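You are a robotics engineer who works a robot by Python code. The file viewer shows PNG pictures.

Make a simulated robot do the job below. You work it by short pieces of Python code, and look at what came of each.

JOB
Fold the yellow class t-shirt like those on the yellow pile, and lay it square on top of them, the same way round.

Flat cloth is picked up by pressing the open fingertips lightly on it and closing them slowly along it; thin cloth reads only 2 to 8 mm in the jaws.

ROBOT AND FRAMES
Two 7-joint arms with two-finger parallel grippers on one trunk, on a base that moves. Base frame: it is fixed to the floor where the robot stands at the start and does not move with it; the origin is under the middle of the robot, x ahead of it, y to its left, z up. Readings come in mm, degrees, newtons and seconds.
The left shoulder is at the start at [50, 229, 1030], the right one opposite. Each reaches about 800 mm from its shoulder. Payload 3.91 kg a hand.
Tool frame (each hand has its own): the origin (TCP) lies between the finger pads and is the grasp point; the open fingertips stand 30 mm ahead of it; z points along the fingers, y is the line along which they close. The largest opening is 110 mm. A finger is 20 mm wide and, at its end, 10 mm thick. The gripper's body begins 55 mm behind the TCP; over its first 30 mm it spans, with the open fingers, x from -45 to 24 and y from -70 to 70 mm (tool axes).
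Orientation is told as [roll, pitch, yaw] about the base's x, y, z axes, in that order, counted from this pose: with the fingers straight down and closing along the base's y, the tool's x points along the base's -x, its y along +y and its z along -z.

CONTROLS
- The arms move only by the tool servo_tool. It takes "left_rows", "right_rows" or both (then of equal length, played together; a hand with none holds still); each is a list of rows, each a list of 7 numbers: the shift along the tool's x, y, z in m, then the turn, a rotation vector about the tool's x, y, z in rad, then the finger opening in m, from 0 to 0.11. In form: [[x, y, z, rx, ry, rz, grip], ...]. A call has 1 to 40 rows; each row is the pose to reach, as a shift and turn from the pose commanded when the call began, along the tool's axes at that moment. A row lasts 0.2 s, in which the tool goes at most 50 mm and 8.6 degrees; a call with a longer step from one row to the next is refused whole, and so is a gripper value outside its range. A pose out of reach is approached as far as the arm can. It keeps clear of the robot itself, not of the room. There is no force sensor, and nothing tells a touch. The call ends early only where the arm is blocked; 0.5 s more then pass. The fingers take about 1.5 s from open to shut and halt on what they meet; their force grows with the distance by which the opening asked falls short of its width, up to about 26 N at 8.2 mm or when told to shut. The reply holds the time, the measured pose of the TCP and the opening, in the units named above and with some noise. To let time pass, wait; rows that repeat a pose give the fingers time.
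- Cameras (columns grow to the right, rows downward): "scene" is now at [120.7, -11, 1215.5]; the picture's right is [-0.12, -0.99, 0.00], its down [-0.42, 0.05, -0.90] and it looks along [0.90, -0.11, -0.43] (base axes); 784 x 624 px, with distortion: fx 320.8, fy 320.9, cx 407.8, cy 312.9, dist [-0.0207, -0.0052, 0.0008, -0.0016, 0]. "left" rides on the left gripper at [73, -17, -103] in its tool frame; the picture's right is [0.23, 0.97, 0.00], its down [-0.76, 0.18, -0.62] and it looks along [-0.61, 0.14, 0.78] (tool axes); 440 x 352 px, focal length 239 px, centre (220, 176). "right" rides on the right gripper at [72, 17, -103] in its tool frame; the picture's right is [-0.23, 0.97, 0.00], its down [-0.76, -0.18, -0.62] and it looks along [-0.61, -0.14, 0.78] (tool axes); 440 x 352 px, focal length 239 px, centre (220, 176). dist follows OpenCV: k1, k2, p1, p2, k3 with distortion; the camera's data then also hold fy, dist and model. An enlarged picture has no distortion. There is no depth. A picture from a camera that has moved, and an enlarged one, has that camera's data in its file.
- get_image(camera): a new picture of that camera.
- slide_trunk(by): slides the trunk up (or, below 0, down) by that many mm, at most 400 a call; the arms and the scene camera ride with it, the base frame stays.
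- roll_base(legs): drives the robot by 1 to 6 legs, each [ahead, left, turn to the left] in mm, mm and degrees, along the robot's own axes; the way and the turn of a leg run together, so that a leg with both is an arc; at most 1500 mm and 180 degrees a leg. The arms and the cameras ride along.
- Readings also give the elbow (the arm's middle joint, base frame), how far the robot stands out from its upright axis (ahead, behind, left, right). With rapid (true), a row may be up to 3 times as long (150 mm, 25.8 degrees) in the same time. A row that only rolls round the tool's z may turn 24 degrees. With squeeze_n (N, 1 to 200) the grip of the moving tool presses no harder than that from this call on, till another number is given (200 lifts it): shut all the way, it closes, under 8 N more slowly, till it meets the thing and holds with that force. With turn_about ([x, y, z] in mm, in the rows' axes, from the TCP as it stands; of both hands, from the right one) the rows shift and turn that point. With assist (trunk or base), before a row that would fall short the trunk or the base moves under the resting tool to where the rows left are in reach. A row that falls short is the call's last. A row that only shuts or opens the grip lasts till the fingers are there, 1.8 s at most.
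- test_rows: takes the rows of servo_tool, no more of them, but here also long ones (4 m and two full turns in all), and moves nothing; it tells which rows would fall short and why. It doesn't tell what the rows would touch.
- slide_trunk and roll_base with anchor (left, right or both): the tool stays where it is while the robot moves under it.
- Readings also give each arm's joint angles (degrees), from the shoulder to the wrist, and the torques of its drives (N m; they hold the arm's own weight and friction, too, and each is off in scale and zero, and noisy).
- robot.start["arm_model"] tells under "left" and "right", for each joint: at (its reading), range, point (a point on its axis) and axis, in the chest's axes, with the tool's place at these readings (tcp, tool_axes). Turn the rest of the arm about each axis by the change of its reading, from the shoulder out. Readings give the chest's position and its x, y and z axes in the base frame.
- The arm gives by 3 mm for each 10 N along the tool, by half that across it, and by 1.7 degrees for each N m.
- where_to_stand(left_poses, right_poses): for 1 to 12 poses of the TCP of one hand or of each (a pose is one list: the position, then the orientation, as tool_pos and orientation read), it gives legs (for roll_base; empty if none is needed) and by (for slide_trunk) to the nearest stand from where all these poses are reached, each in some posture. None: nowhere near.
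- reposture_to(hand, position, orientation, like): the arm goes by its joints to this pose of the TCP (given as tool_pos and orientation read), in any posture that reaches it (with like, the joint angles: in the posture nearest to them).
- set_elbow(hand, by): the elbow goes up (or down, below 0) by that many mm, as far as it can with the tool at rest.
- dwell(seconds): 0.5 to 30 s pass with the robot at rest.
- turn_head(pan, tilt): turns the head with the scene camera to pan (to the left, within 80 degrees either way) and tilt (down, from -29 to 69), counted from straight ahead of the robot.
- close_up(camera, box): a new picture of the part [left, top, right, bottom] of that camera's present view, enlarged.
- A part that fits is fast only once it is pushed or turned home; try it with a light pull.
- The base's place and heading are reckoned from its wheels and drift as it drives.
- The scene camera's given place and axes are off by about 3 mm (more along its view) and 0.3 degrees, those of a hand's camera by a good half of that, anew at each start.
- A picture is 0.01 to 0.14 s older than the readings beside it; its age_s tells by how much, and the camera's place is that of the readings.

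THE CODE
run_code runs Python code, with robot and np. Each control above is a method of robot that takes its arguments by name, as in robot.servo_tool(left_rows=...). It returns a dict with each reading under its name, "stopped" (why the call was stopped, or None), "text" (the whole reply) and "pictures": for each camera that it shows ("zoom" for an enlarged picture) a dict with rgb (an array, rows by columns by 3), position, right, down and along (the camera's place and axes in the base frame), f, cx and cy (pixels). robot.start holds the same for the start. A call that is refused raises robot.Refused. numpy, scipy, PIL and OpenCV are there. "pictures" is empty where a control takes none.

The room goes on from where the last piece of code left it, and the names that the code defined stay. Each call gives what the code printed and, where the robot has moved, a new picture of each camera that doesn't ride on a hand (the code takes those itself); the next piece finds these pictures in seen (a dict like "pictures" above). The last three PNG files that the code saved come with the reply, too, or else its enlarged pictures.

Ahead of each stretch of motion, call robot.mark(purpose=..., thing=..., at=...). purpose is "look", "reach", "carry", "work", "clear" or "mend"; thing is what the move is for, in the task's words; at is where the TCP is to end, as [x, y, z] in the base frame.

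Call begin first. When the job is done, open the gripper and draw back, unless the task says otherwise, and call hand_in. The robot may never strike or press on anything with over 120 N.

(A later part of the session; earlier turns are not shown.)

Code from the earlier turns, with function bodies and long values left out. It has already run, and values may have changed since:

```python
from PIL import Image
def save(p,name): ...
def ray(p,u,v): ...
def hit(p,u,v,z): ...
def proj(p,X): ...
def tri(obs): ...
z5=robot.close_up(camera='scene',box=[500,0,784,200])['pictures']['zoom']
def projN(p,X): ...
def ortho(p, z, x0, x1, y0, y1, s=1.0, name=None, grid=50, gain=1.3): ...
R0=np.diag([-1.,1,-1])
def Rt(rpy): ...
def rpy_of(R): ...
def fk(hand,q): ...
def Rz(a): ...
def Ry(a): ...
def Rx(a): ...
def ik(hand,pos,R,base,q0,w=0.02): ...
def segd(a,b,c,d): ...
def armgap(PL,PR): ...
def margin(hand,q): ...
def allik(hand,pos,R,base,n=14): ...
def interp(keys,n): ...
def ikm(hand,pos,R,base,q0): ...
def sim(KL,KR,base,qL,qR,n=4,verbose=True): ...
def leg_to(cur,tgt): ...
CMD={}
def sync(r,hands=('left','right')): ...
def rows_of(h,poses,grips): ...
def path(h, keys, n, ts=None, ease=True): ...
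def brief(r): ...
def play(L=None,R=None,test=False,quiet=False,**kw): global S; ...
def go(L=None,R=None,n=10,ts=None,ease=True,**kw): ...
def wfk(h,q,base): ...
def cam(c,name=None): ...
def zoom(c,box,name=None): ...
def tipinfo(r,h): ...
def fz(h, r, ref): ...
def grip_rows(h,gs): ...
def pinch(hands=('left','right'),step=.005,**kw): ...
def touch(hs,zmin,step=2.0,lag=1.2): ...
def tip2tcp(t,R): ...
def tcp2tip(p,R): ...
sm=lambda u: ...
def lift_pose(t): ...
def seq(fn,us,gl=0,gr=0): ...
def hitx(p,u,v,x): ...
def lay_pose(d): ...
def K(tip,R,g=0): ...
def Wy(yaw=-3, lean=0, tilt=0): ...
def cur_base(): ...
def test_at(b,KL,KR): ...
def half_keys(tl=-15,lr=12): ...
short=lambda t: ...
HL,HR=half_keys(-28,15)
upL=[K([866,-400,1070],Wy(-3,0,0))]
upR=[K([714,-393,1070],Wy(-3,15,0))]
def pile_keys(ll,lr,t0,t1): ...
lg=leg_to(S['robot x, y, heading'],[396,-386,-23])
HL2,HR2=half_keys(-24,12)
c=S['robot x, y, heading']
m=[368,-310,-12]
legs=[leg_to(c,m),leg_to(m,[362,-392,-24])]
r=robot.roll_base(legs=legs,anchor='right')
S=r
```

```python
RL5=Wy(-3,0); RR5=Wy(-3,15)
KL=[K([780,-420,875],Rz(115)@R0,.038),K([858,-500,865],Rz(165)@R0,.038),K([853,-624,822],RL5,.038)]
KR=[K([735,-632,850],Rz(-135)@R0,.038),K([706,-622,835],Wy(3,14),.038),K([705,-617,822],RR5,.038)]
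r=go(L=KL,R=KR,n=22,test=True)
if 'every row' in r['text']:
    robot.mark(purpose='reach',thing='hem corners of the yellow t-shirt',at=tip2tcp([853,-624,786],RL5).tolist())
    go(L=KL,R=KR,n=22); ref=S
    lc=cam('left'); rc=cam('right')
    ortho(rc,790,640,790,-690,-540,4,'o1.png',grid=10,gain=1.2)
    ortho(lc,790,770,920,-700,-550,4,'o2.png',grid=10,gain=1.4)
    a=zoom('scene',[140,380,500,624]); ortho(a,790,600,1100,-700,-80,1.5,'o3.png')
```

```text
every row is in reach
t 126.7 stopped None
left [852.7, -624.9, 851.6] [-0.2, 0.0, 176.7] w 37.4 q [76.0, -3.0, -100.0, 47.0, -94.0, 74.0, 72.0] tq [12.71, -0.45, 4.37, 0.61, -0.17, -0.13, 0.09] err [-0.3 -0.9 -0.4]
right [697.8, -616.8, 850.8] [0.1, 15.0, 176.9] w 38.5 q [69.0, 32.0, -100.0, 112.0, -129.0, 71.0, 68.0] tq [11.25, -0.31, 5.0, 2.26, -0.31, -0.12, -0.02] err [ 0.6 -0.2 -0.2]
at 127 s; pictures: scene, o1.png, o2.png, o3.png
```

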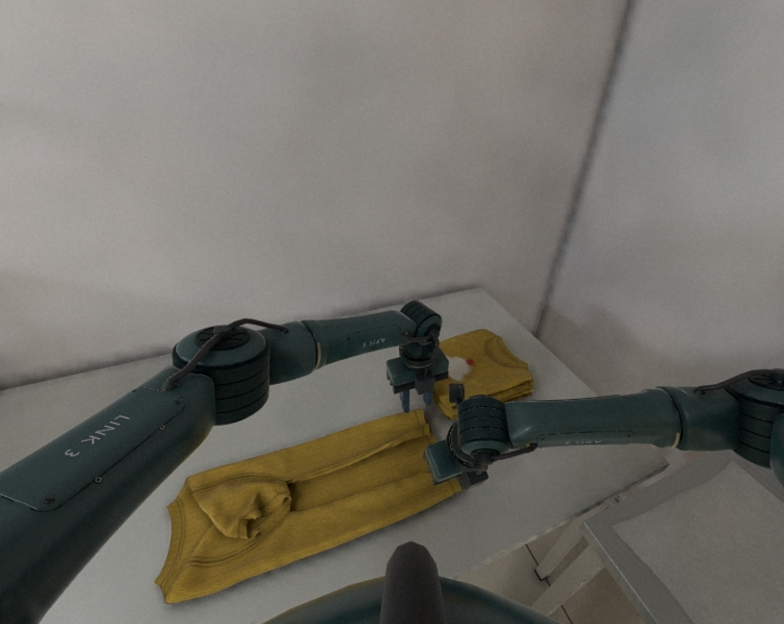

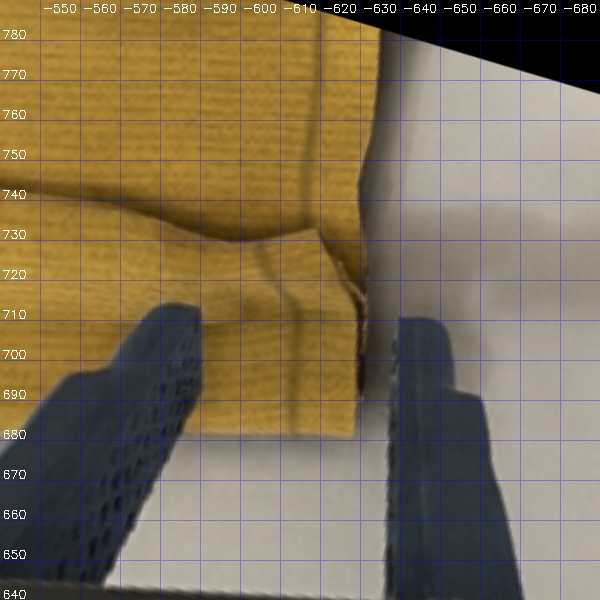

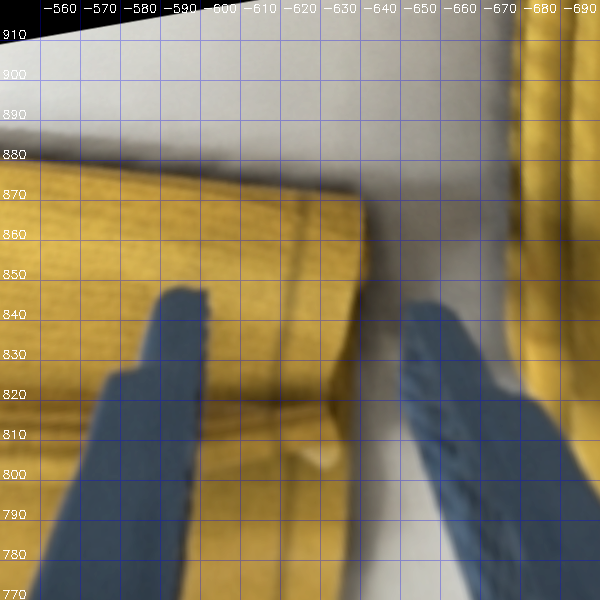

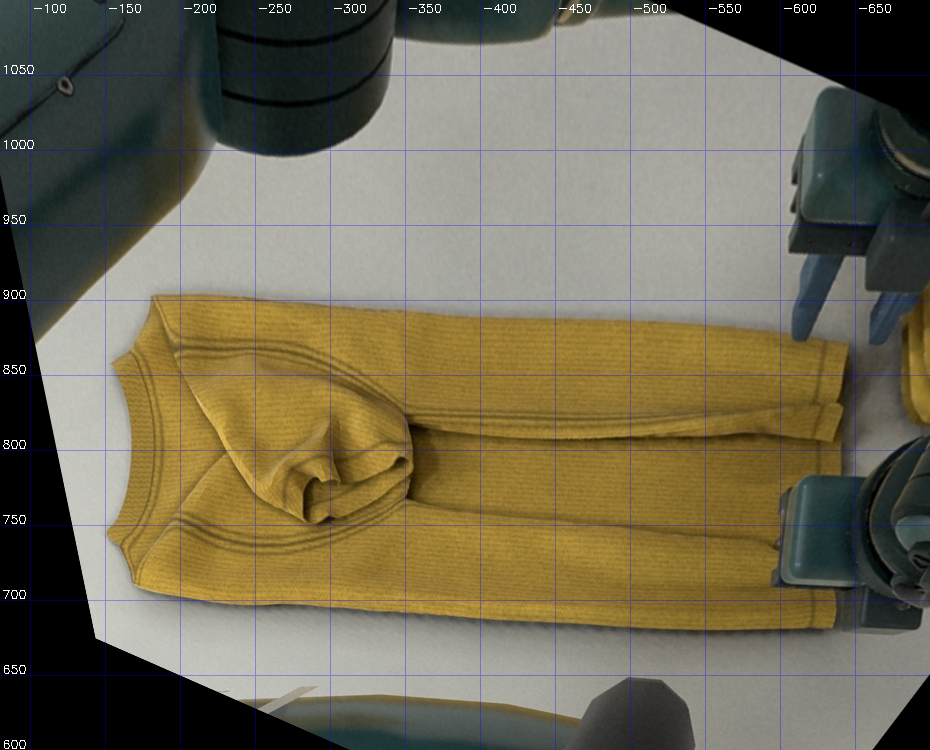

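```python
go(L=[K([853,-619,790],RL5,.038)],R=[K([704,-608,793],RR5,.038)],n=3)
r=touch(['left','right'],806,step=2.5,lag=1.2)
print(tcp2tip(*CMD['left']),tcp2tip(*CMD['right']))
if all(S[h+'_tool_pos'][2]-CMD[h][0][2]>1 for h in ('left','right')):
    gs=[.031,.024,.017,.010,0]
    play(L=grip_rows('left',gs),R=grip_rows('right',gs))
zoom('right',[120,40,320,200],'rb.png'); zoom('left',[120,40,320,200],'lb.png')
a=zoom('scene',[140,380,500,624]); ortho(a,790,600,1100,-700,-80,1.5,'o3.png');
```

```text
t 128.3 stopped None
left [853.2, -618.1, 820.0] [-0.2, 0.1, 177.2] w 37.4 q [72.0, -4.0, -101.0, 44.0, -95.0, 71.0, 71.0] tq [12.46, -0.8, 4.2, 0.7, -0.06, -0.05, 0.04] err [0.2 0.9 0. ]
right [696.4, -607.3, 822.0] [0.1, 15.0, 176.9] w 38.5 q [66.0, 30.0, -102.0, 109.0, -133.0, 69.0, 69.0] tq [11.57, -0.03, 4.72, 2.52, -0.31, -0.06, -0.02] err [0.2 0.3 0. ]
left cmd 817.5 lag -0.3 F 1.4
right cmd 819.5 lag 0.8 F 1.6
left cmd 815.0 lag 0.4 F 1.4
right cmd 817.0 lag 2.5 F 3.9
left cmd 812.5 lag 0.1 F 1.8
left cmd 810.0 lag 1.5 F 3.9
[ 853. -619.  780.] [ 704. -608.  788.]
t 133.3 stopped None
left [853.1, -618.3, 811.3] [-0.1, 0.3, 177.0] w 3.8 q [71.0, -4.0, -102.0, 42.0, -96.0, 70.0, 70.0] tq [11.38, -0.76, 3.44, 0.72, -0.11, -0.2, 0.08] err [0.1 0.7 1.3]
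right [697.0, -607.2, 819.4] [-0.3, 15.0, 177.0] w 3.5 q [65.0, 30.0, -102.0, 108.0, -133.0, 69.0, 68.0] tq [10.0, 0.14, 3.85, 2.01, -0.01, 0.15, 0.0] err [0.8 0.4 2.4]
at 133 s; pictures: scene, rb.png, lb.png, o3.png
```

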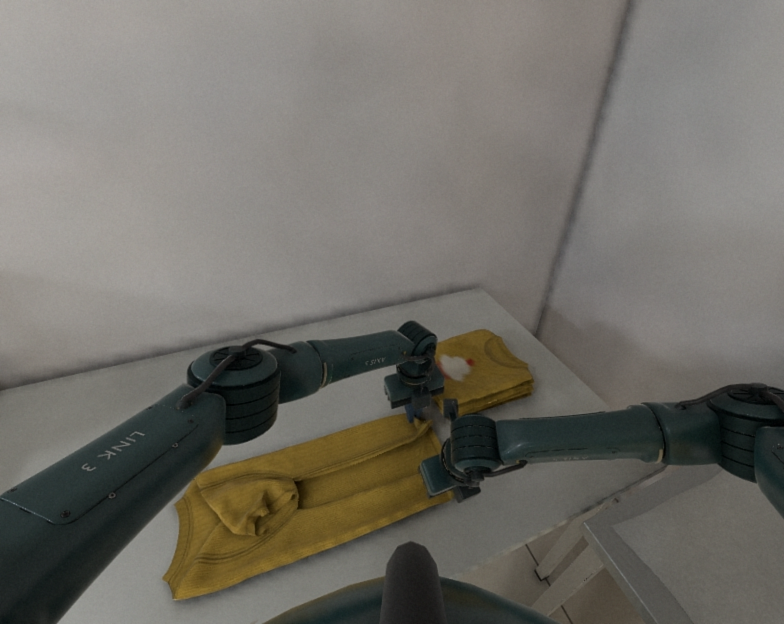

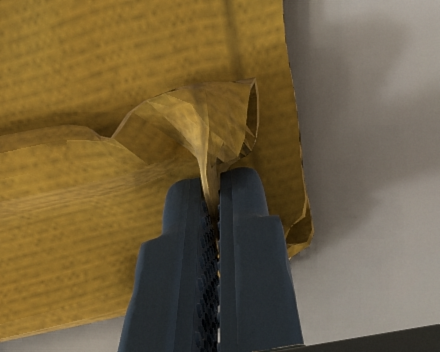

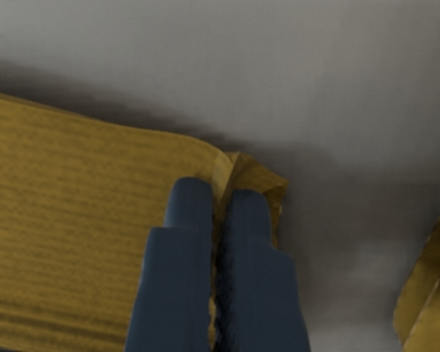

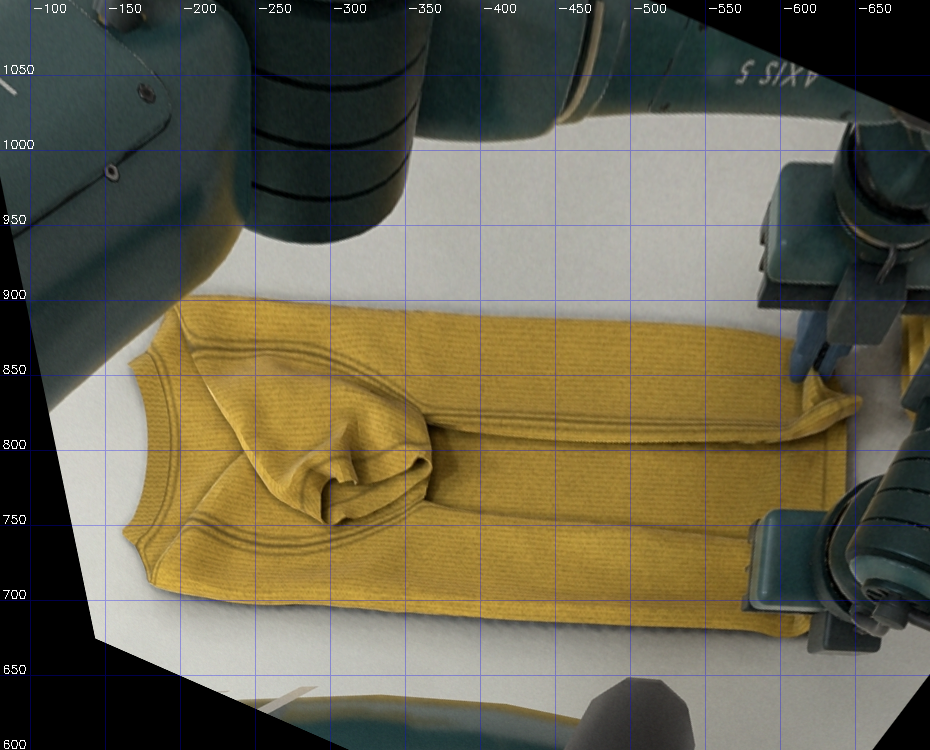

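```python
KL=[K([855,-600,822],Wy(-3,0,-2)),K([858,-560,885],Wy(-3,0,-7)),K([861,-500,938],Wy(-3,0,-12))]
KR=[K([704,-590,826],Wy(-3,15,-2)),K([705,-551,888],Wy(-3,14,-7)),K([708,-491,941],Wy(-3,13,-12))]
r=go(L=KL,R=KR,n=12,test=True)
if 'every row' in r['text']:
    robot.mark(purpose='work',thing='yellow class t-shirt: fold the hem up to the collar',at=[876,-205,835])
    go(L=KL,R=KR,n=12)
    cam('right','rb.png'); cam('left','lb.png'); zoom('scene',[140,340,500,624],'zz.png')
```

```text
every row is in reach
t 136.2 stopped None
left [861.8, -493.3, 967.5] [12.0, -0.1, 177.0] w 3.8 q [86.0, 35.0, -95.0, 94.0, -91.0, 71.0, 80.0] tq [10.71, 0.02, 6.72, 0.18, -0.11, -0.26, 0.03] err [0.5 0.5 0.2]
right [701.7, -485.4, 969.6] [11.9, 12.7, 179.5] w 3.5 q [79.0, 3.0, -92.0, 108.0, -115.0, 101.0, 82.0] tq [12.33, -2.4, 5.59, 0.95, -0.24, 0.26, 0.0] err [ 0.1 -0.8  0. ]
at 136 s; pictures: scene, rb.png, lb.png, zz.png
```

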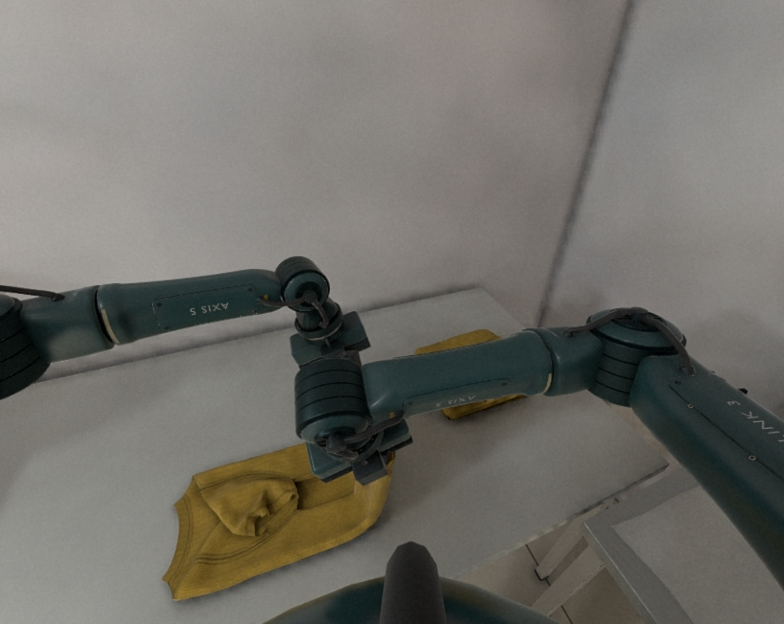

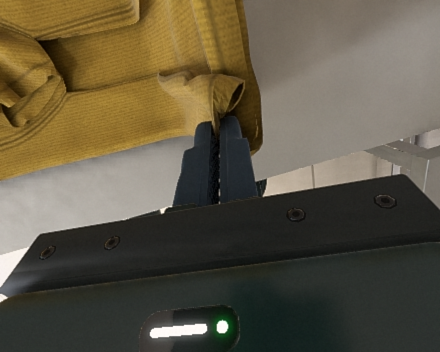

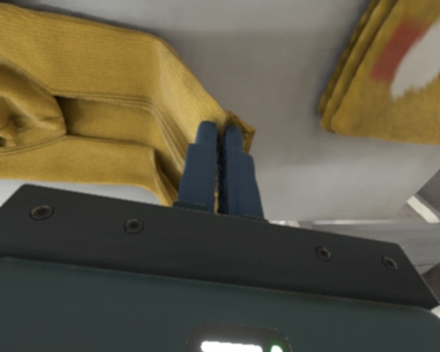

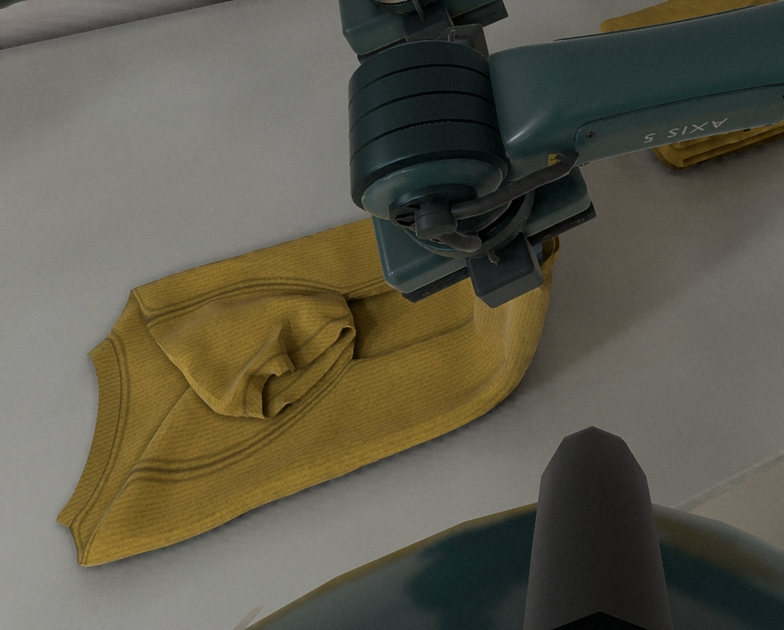

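```python
c=S['robot x, y, heading']
r=robot.roll_base(legs=[leg_to(c,[c[0]+10,c[1]+188,c[2]])]); S=r; sync(r); print(r['stopped'],r['robot x, y, heading'],r['chest position']); brief(r)
print(tcp2tip(*CMD['left']),tcp2tip(*CMD['right']))
a=zoom('scene',[240,340,600,624]); ortho(a,790,600,1100,-700,-80,1.5,'o3.png'); cam('left','lb.png');
```

```text
None [373.0, -207.9, -23.2] [372.5, -207.1, 1209.7]
t 138.7 stopped None
left [870.6, -307.3, 967.1] [11.9, -0.1, 177.2] w 3.8 q [86.0, 35.0, -95.0, 94.0, -91.0, 71.0, 80.0] tq [11.38, 0.12, 6.67, 0.18, -0.06, -0.19, 0.06] err [0. 0. 0.]
right [710.9, -299.4, 969.7] [12.2, 12.5, 179.9] w 3.5 q [79.0, 3.0, -92.0, 108.0, -115.0, 101.0, 82.0] tq [11.46, -1.11, 5.46, 1.48, -0.35, 0.15, 0.0] err [0. 0. 0.]
[ 870.24663577 -313.47623738  937.74477516] [ 717.23547096 -305.75081104  941.07258295]
at 139 s; pictures: scene, o3.png, lb.png
```

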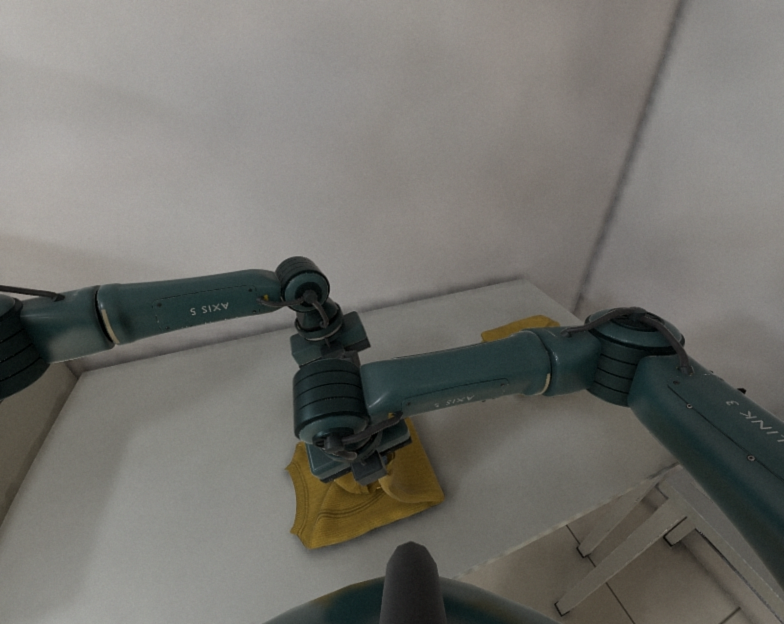

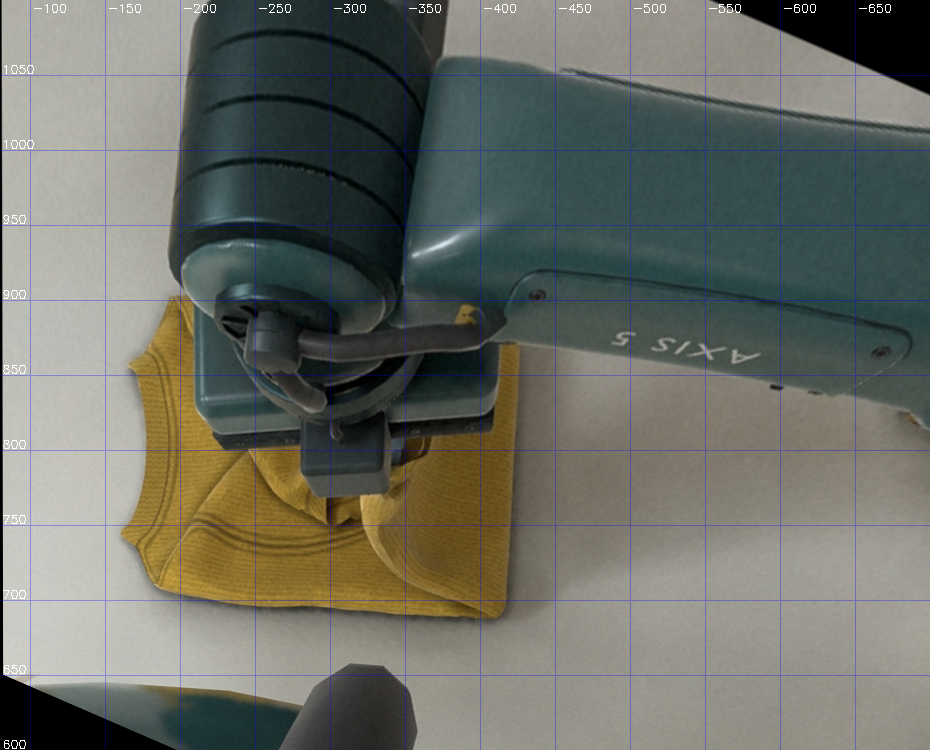

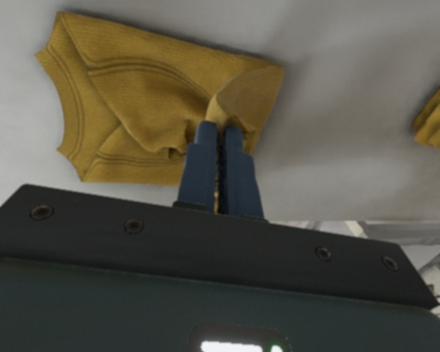

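```python
KL=[K([875,-262,888],Wy(-3,0,-19)),K([878,-230,812],Wy(-3,0,-24))]
KR=[K([722,-254,890],Wy(-3,12,-19)),K([725,-222,814],Wy(-3,12,-24))]
r=go(L=KL,R=KR,n=10,test=True)
if 'every row' in r['text']:
    go(L=KL,R=KR,n=10)
    a=zoom('scene',[240,380,520,624]); ortho(a,795,640,960,-480,-100,2.2,'o3.png'); lc=cam('left','lb.png'); rc=cam('right','rb.png')
```

```text
every row is in reach
t 142.2 stopped None
left [878.2, -218.4, 840.5] [24.0, 0.0, 177.0] w 3.8 q [68.0, 51.0, -96.0, 96.0, -95.0, 47.0, 63.0] tq [9.58, 2.07, 6.28, 1.62, 0.04, -0.43, 0.04] err [-0.4 -0.6  1.1]
right [719.2, -209.0, 840.9] [24.3, 11.0, -178.0] w 3.5 q [68.0, -23.0, -111.0, 75.0, -122.0, 96.0, 82.0] tq [10.22, -4.0, 4.4, 1.4, -0.31, 0.44, 0.05] err [-0.2  0.8  0.1]
at 142 s; pictures: scene, o3.png, lb.png, rb.png
```

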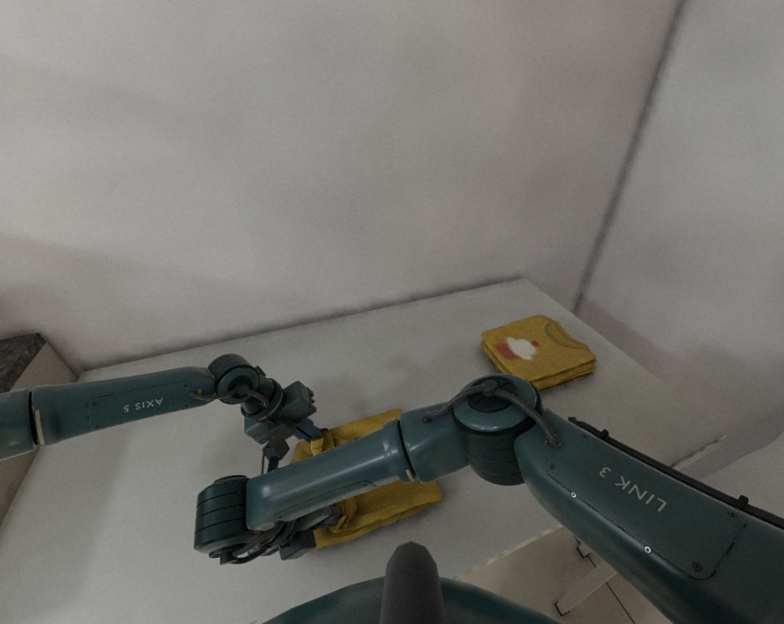

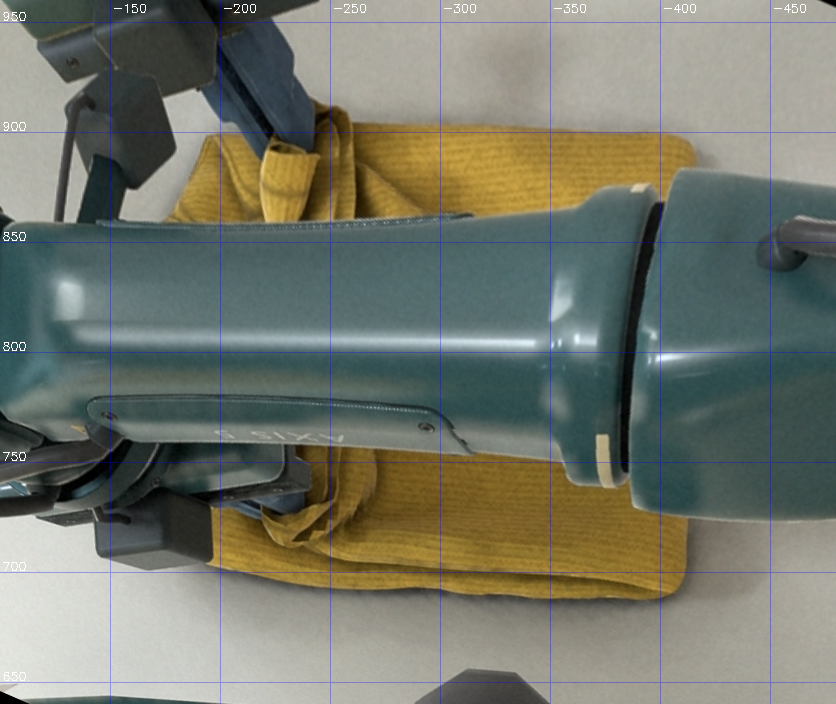

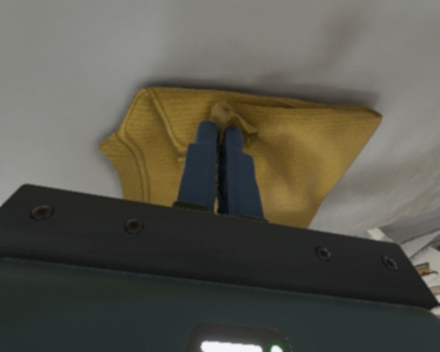

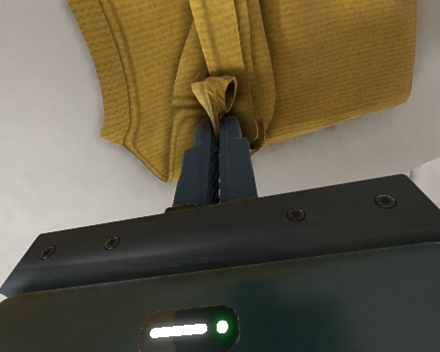

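```python
KL=[K([879,-208,806],Wy(-3,0,-16),0)]
KR=[K([726,-197,808],Wy(-3,11,-14),0)]
KL2=[K([879,-208,809],Wy(-3,0,-16),.022),K([880,-190,830],Wy(-3,0,-10),.026),K([880,-195,880],Wy(-3,0,0),.03)]
KR2=[K([726,-197,811],Wy(-3,11,-14),.022),K([727,-180,832],Wy(-3,11,-7),.026),K([727,-187,882],Wy(-3,11,0),.03)]
r=go(L=KL+KL2,R=KR+KR2,n=14,test=True)
if 'every row' in r['text']:
    go(L=KL,R=KR,n=4,quiet=True)
    robot.mark(purpose='clear',thing='hem of the yellow t-shirt',at=KL2[-1][0].tolist())
    go(L=KL2,R=KR2,n=9,ts=[.4,.7,1],ease=False)
    a=zoom('scene',[240,380,520,624]); ortho(a,795,640,960,-480,-100,2.2,'o3.png'); lc=cam('left','lb.png'); rc=cam('right','rb.png')
```

```text
every row is in reach
t 146.4 stopped None
left [879.3, -195.2, 910.5] [-0.1, 0.0, 177.0] w 30.1 q [83.0, 46.0, -100.0, 99.0, -98.0, 76.0, 75.0] tq [10.18, 0.89, 6.41, 0.86, -0.09, -0.12, 0.04] err [-0.7 -0.2  0.5]
right [720.9, -185.8, 911.4] [-0.1, 11.3, 177.0] w 30.1 q [72.0, -11.0, -96.0, 92.0, -119.0, 87.0, 85.0] tq [10.85, -2.7, 5.29, 2.04, -0.31, 0.03, 0.07] err [-0.4  0.9 -0. ]
at 146 s; pictures: scene, o3.png, lb.png, rb.png
```

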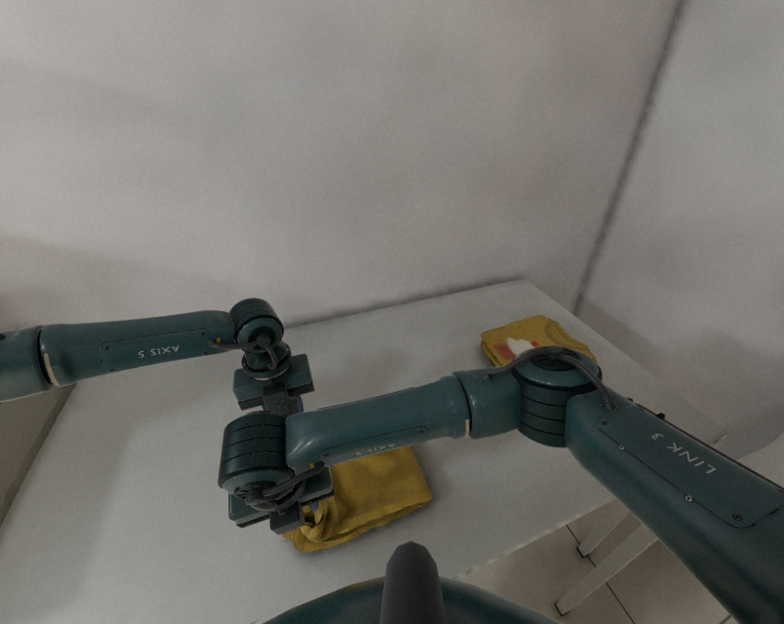

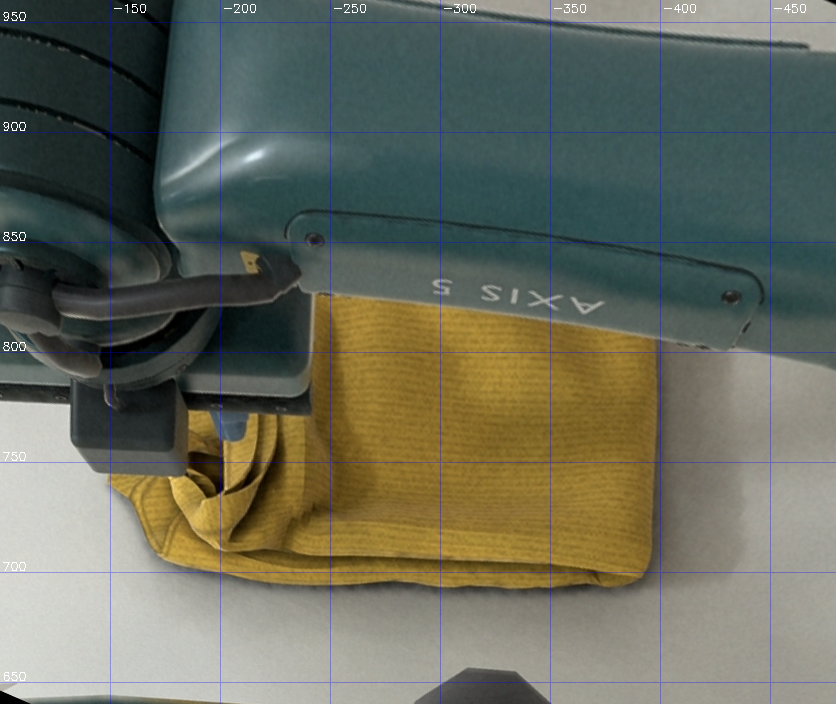

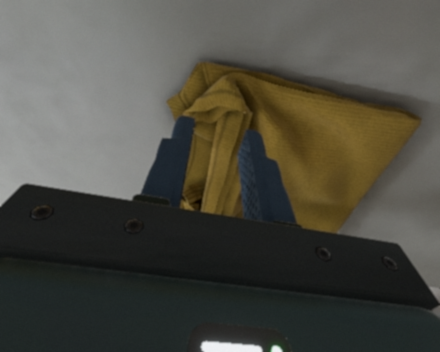

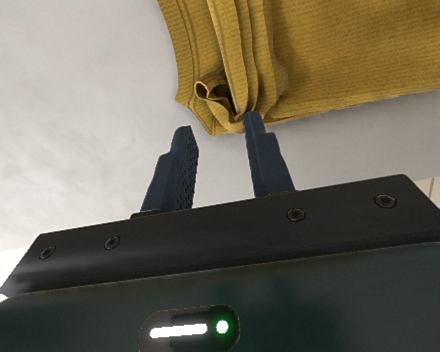

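```python
def carry_keys(tp=45,ll=15,lr=25,t0=-50,t1=-38,lr1=15,ll1=5):
    L_=[K([875,-440,850],Wy(-3,0,tp*.7)),K([872,-400,790],Wy(-3,0,tp)),K([880,-470,940],Wy(-3,3,20)),K([910,-600,1095],Wy(-3,8,-10)),K([978,-930,1090],Wy(-2,ll,t0)),K([981,-810,985],Wy(-2,(ll+ll1)/2,(t0+t1)/2)),K([984,-695,843],Wy(-2,ll1,t1)),K([984,-650,890],Wy(-2,ll1,t1+15))]
    R_=[K([718,-432,850],Wy(-3,12,tp*.7)),K([715,-392,790],Wy(-3,12,tp)),K([723,-462,940],Wy(-3,14,20)),K([753,-592,1095],Wy(-3,20,-10)),K([821,-925,1090],Wy(-2,lr,t0)),K([824,-805,985],Wy(-2,(lr+lr1)/2,(t0+t1)/2)),K([827,-690,843],Wy(-2,lr1,t1)),K([827,-645,890],Wy(-2,lr1,t1+15))]
    return L_,R_
for b in ([355,-440,-40,1210],[355,-440,-36,1210],[355,-420,-42,1210],[355,-460,-35,1210],[355,-440,-44,1210],[355,-440,-40,1150]):
    print(b,short(test_at(b,*carry_keys())))
```

```text
[355, -440, -40, 1210] every row is in reach
[355, -440, -36, 1210] left hand would fall short: row 5 (row 5: the arm is stretched; short by 18.0 mm and 2.0 degrees)
[355, -420, -42, 1210] left hand would fall short: row 5 (row 5: the arm is stretched; short by 4.0 mm and 0.0 degrees)
[355, -460, -35, 1210] every row is in reach
[355, -440, -44, 1210] right hand would fall short: row 7, 8 (row 7: joint 2 at its end (1 is at the shoulder); short by 32.0 mm and 1.0 degrees; no clear posture reaches the last pose from here; it does with the base 100.0 mm ahead and 0.0 to the left; it does with the tool turned by [-12.0, -27.0, 3.0] degrees about the base axes)
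[355, -440, -40, 1150] every row is in reach
at 146 s; pictures: scene
```

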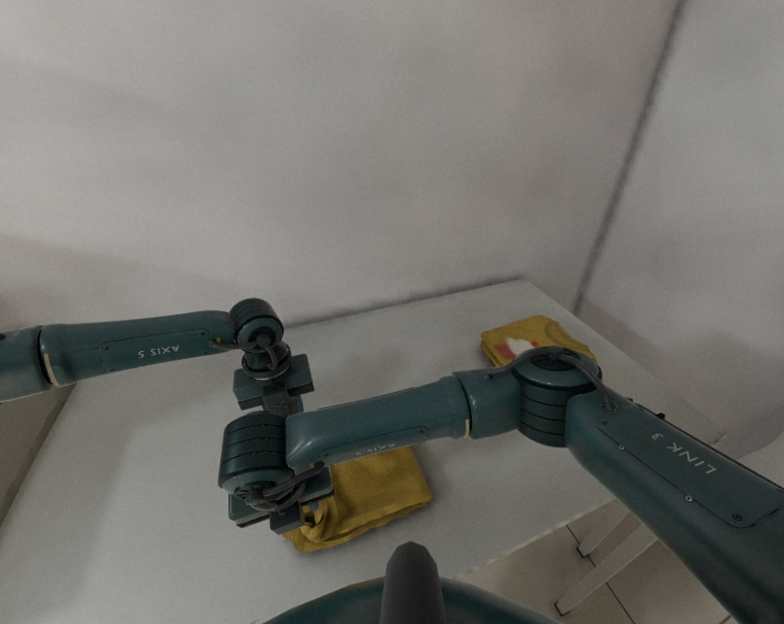

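```python
robot.mark(purpose='reach',thing='folded edge of the yellow t-shirt',at=[846,-570,910])
c=S['robot x, y, heading']; m=[356,-340,-29]
r=robot.roll_base(legs=[leg_to(c,m),leg_to(m,[354,-450,-39])]); S=r; sync(r); print(r['stopped'],r['robot x, y, heading'],r['chest position']); brief(r)
```

```text
stopped in leg 2: the robot was blocked (the scanner: something stands in the base's way); the commanded pose is now the measured one [352.4, -359.5, -30.8] [356.0, -355.7, 1209.9]
t 150.5 stopped stopped in leg 2: the robot was blocked (the scanner: something stands in the base's way); the commanded pose is now the measured one
left [860.0, -410.7, 910.6] [-0.1, 0.0, 169.6] w 30.1 q [83.0, 46.0, -100.0, 99.0, -98.0, 76.0, 75.0] tq [10.11, 0.8, 6.33, 0.79, -0.08, -0.03, 0.05] err [0. 0. 0.]
right [704.0, -380.5, 911.1] [-0.1, 11.3, 169.6] w 30.1 q [72.0, -11.0, -96.0, 92.0, -119.0, 87.0, 85.0] tq [10.67, -3.38, 5.31, 1.95, -0.3, -0.03, -0.01] err [0. 0. 0.]
at 150 s; pictures: scene
```

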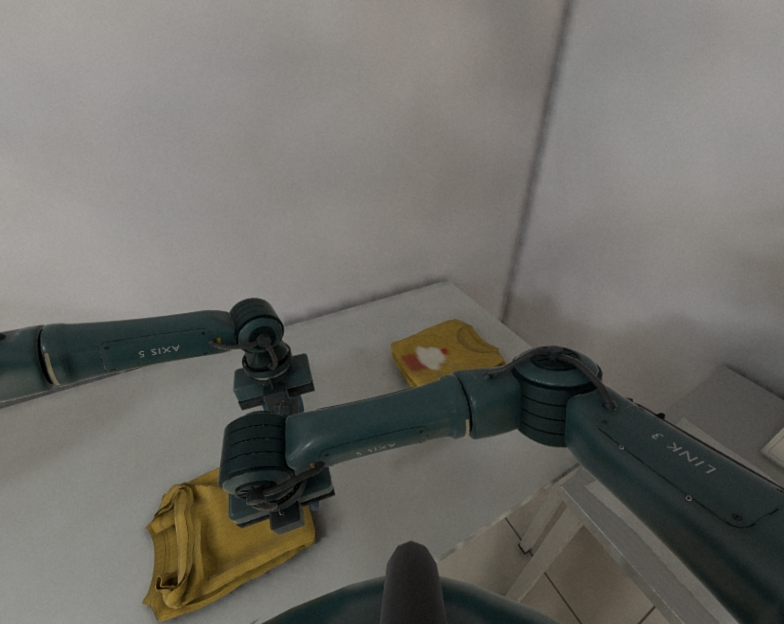

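```python
s5=seen['scene']
lc=cam('left'); rc=cam('right')
Image.fromarray(np.hstack([lc['rgb'],rc['rgb']]).astype(np.uint8)).resize((1320,528)).save('lr.png')
a=zoom('scene',[130,450,340,624],'zz.png')
print('edge',hit(s5,440,558,783).round(),hit(s5,560,475,783).round(),'side corner',hit(s5,560,486,800).round(),hit(s5,700,624,800).round())
for P in ([[980,-930,1110,45,10,180]],[[1050,-930,1110,45,10,180]],[[1100,-930,1110,45,10,180]]):
    print(robot.where_to_stand(left_poses=P)['text'])
```

```text
edge [ 580. -548.  783.] [ 569. -816.  783.] side corner [ 553. -788.  800.] [ 323. -798.  800.]
legs: [[75.0, -75.0, 0.0], [0.0, 0.0, -60.0]]
by: -100.0
legs: [[75.0, -150.0, 0.0], [0.0, 0.0, -60.0]]
by: 0.0
legs: [[75.0, -150.0, 0.0], [0.0, 0.0, -60.0]]
by: 0.0
at 150 s; pictures: scene, lr.png, zz.png
```

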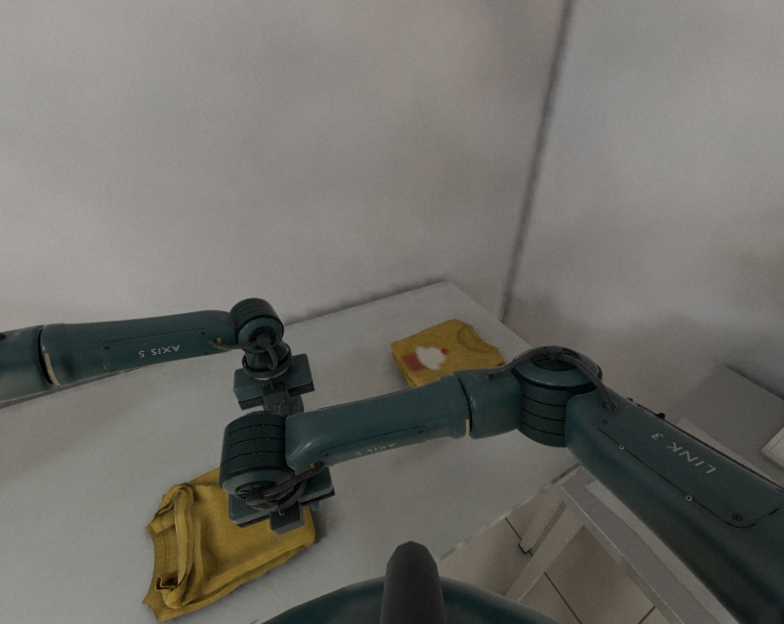

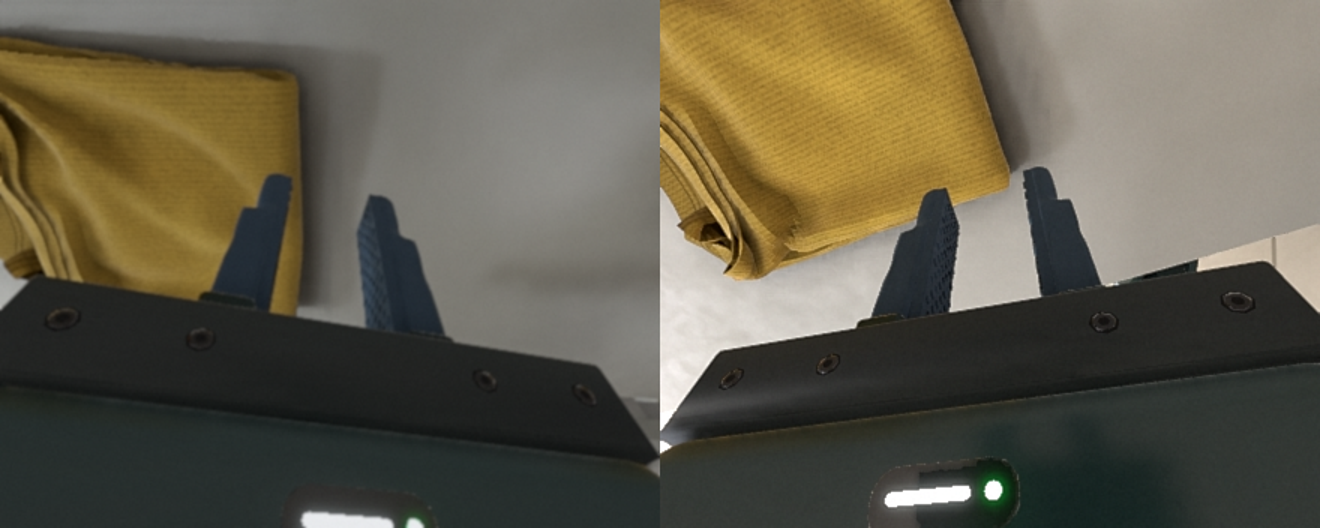

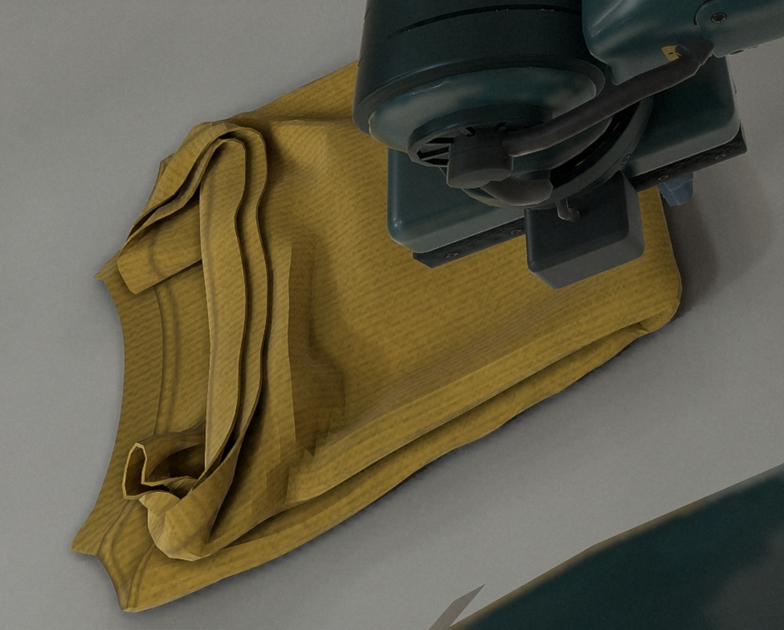

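```python
a5=a
r5=zoom('right',[0,50,180,194],'rb.png'); l5=zoom('left',[0,20,220,196],'lb.png')
ortho(a5,815,660,940,-420,-120,2.6,'o3.png',grid=20);
```

```text
at 150 s; pictures: rb.png, lb.png, o3.png
```

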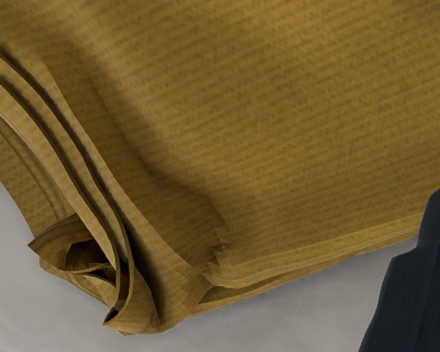

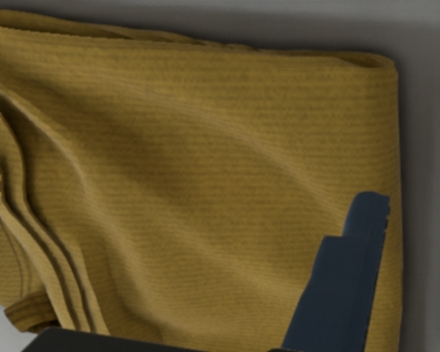

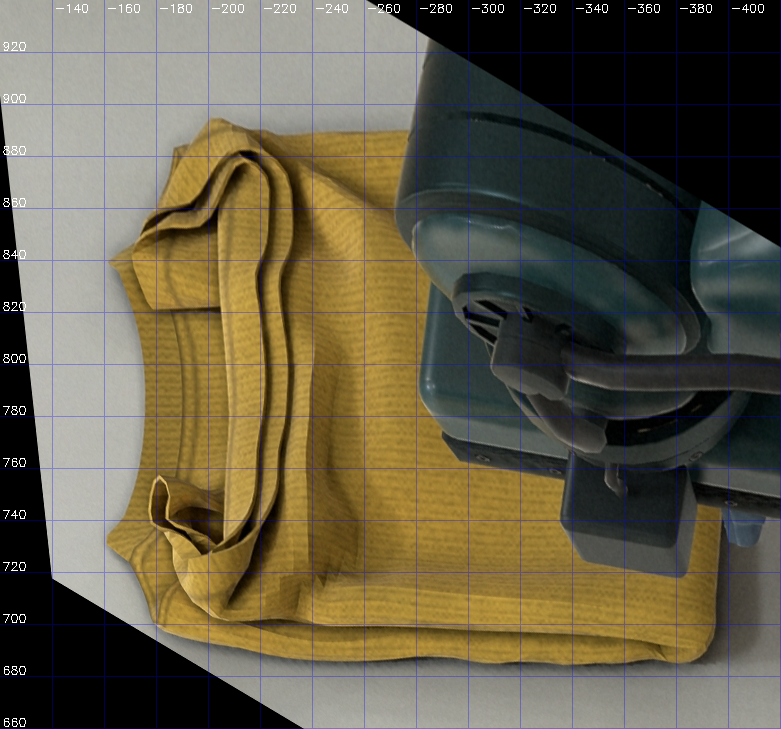

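```python
print('flap tip',tri([(r5,28,246),(a5,124,492)]),tri([(r5,28,246),(a5,137,444)]),tri([(r5,75,213),(a5,137,444)]))
print('cross',tri([(r5,104,323),(a5,150,503)]),tri([(r5,104,323),(a5,160,488)]))
print('kink',tri([(r5,213,268),(a5,300,470)]),tri([(r5,210,284),(a5,290,500)]))
print('corner low',tri([(r5,155,332),(a5,200,558)]))
print('fold corner near',tri([(rc,(1008-660)/1.5,187/1.5),(a5,672,318)]))
# epipolar sweep of the band's outer top edge
for uv in ((265,330),(268,250),(240,330)):
    print(uv,[(z,proj(r5,hit(a5,*uv,z)).round().tolist(),proj(l5,hit(a5,*uv,z)).round().tolist()) for z in (800,810,820,830,840)])
```

```text
flap tip (array([ 753.2, -168.2,  803. ]), [6.4, 6.4]) (array([ 755.8, -182.2,  820.1]), [2.1, 2.1]) (array([ 764.4, -175.8,  792. ]), [4.7, 4.7])
cross (array([ 721.2, -195.7,  833.1]), [1.7, 1.7]) (array([ 722. , -200.9,  838. ]), [1.8, 1.8])
kink (array([ 717.9, -234.9,  806.2]), [2.2, 2.2]) (array([ 711.2, -228.9,  804.3]), [3.7, 3.7])
corner low (array([ 704.1, -202.3,  817.2]), [3.5, 3.5])
fold corner near (array([ 693.1, -384.8,  797.7]), [1.2, 1.2])
(265, 330) [(800, [102.0, 129.0], [85.0, 271.0]), (810, [100.0, 145.0], [85.0, 291.0]), (820, [98.0, 162.0], [84.0, 311.0]), (830, [97.0, 180.0], [84.0, 333.0]), (840, [95.0, 199.0], [84.0, 354.0])]
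(268, 250) [(800, [37.0, 31.0], [59.0, 209.0]), (810, [34.0, 47.0], [59.0, 231.0]), (820, [31.0, 63.0], [59.0, 253.0]), (830, [28.0, 80.0], [58.0, 276.0]), (840, [24.0, 99.0], [58.0, 300.0])]
(240, 330) [(800, [72.0, 125.0], [61.0, 261.0]), (810, [70.0, 141.0], [61.0, 281.0]), (820, [68.0, 157.0], [61.0, 302.0]), (830, [65.0, 175.0], [60.0, 323.0]), (840, [63.0, 194.0], [60.0, 346.0])]
at 150 s; pictures: none, as the robot has not moved
```

```python
RS=Rz(87)@Ry(5)@R0
RRn=Wy(-3,10,42); RLn=Wy(-3,0,42)
KL=[K([835,-310,885],Rz(130)@R0,.07),K([800,-262,862],RS,.108),K([800,-254,819],RS,.108)]
KR=[K([700,-420,870],Wy(-6,11,15),.03),K([708,-435,845],Wy(-4,10,32),.03),K([712,-425,815],RRn,.03)]
SW=[K([802,-215,811],RS,.108),K([804,-178,803],RS,.108),K([805,-152,803],RS,.108),K([806,-145,850],RS,.108)]
r=play(L=path('left',KL+SW,28),R=path('right',KR+[KR[-1]]*4,28),test=True)
r=go(L=KL,R=KR,n=18,test=True)
if 'every row' in r['text']:
    robot.mark(purpose='mend',thing='turned-up hem of the yellow t-shirt',at=SW[-2][0].tolist())
    go(L=KL,R=KR,n=18,quiet=True)
    go(L=SW,n=12)
    a5=zoom('scene',[110,430,340,624],'zz.png'); lc=cam('left','lb.png'); rc=cam('right','rb.png')
```

```text
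every row is in reach
every row is in reach
Traceback (most recent call last):
  File "code80", line 10, in <module>
    go(L=KL,R=KR,n=18,quiet=True)
    ~~^^^^^^^^^^^^^^^^^^^^^^^^^^^
  File "code18", line 37, in go
    return play(path('left',L,n,ts,ease) if L else None,path('right',R,n,ts,ease) if R else None,**kw)
  File "code18", line 30, in play
    r=robot.servo_tool(**a,**kw); S=r
Refused: row 8 steps farther than a row can; nothing moved
at 150 s; pictures: scene
```

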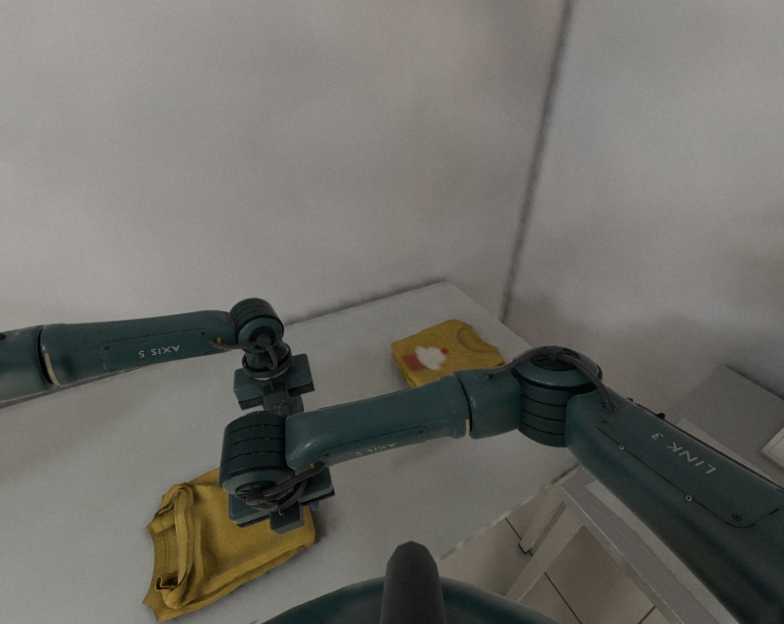

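```python
go(L=KL,R=KR,n=18,ts=[.4,.82,1],quiet=True)
go(L=SW,n=12)
a5=zoom('scene',[110,430,340,624],'zz.png'); lc=cam('left','lb.png'); rc=cam('right','rb.png')
```

```text
t 157.4 stopped None
left [806.3, -142.1, 879.6] [-0.1, 4.9, 86.9] w 107.4 q [75.0, 98.0, -106.0, 123.0, -103.0, 59.0, -35.0] tq [3.32, 2.01, 5.23, 1.22, 0.04, -0.15, 0.05] err [ 0.2  0.3 -0.3]
right [706.0, -445.0, 837.1] [-42.4, 7.4, 170.2] w 30.1 q [53.0, 18.0, -88.0, 93.0, -101.0, 46.0, 41.0] tq [11.52, -1.82, 4.96, 4.09, 0.12, -0.53, 0.07] err [ 0.2 -0.5  0.1]
at 157 s; pictures: scene, zz.png, lb.png, rb.png
```

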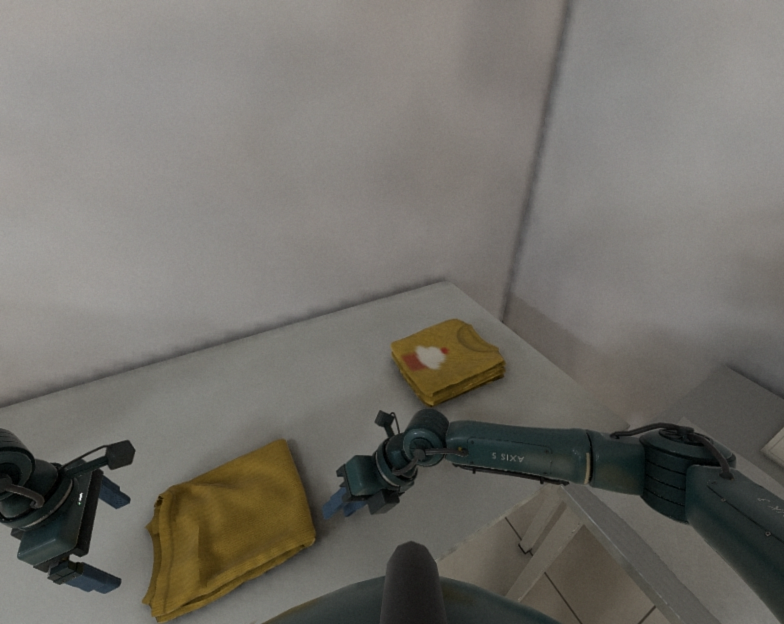

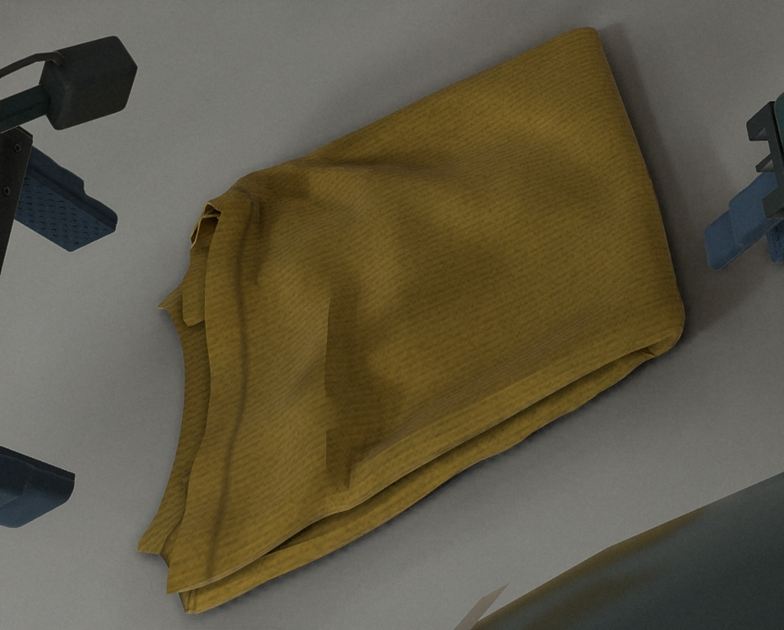

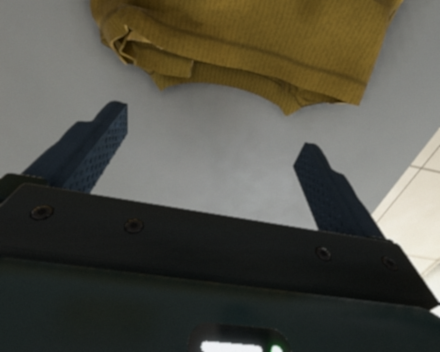

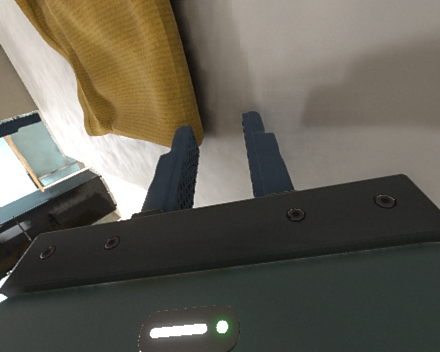

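```python
ortho(a5,795,660,940,-420,-120,2.6,'o1.png',grid=20)
p5=zoom('scene',[380,305,520,417],'zz.png')
ortho(p5,832,780,1040,-950,-650,2.6,'o2.png',grid=20)
print('far corner',tri([(a5,207,203),(lc,128,33)]),tri([(a5,191,240),(lc,113,43)]))
```

```text
far corner (array([ 862.9, -193. ,  844. ]), [1.3, 1.3]) (array([ 880.2, -175.3,  803.9]), [6.4, 6.4])
at 157 s; pictures: o1.png, zz.png, o2.png
```

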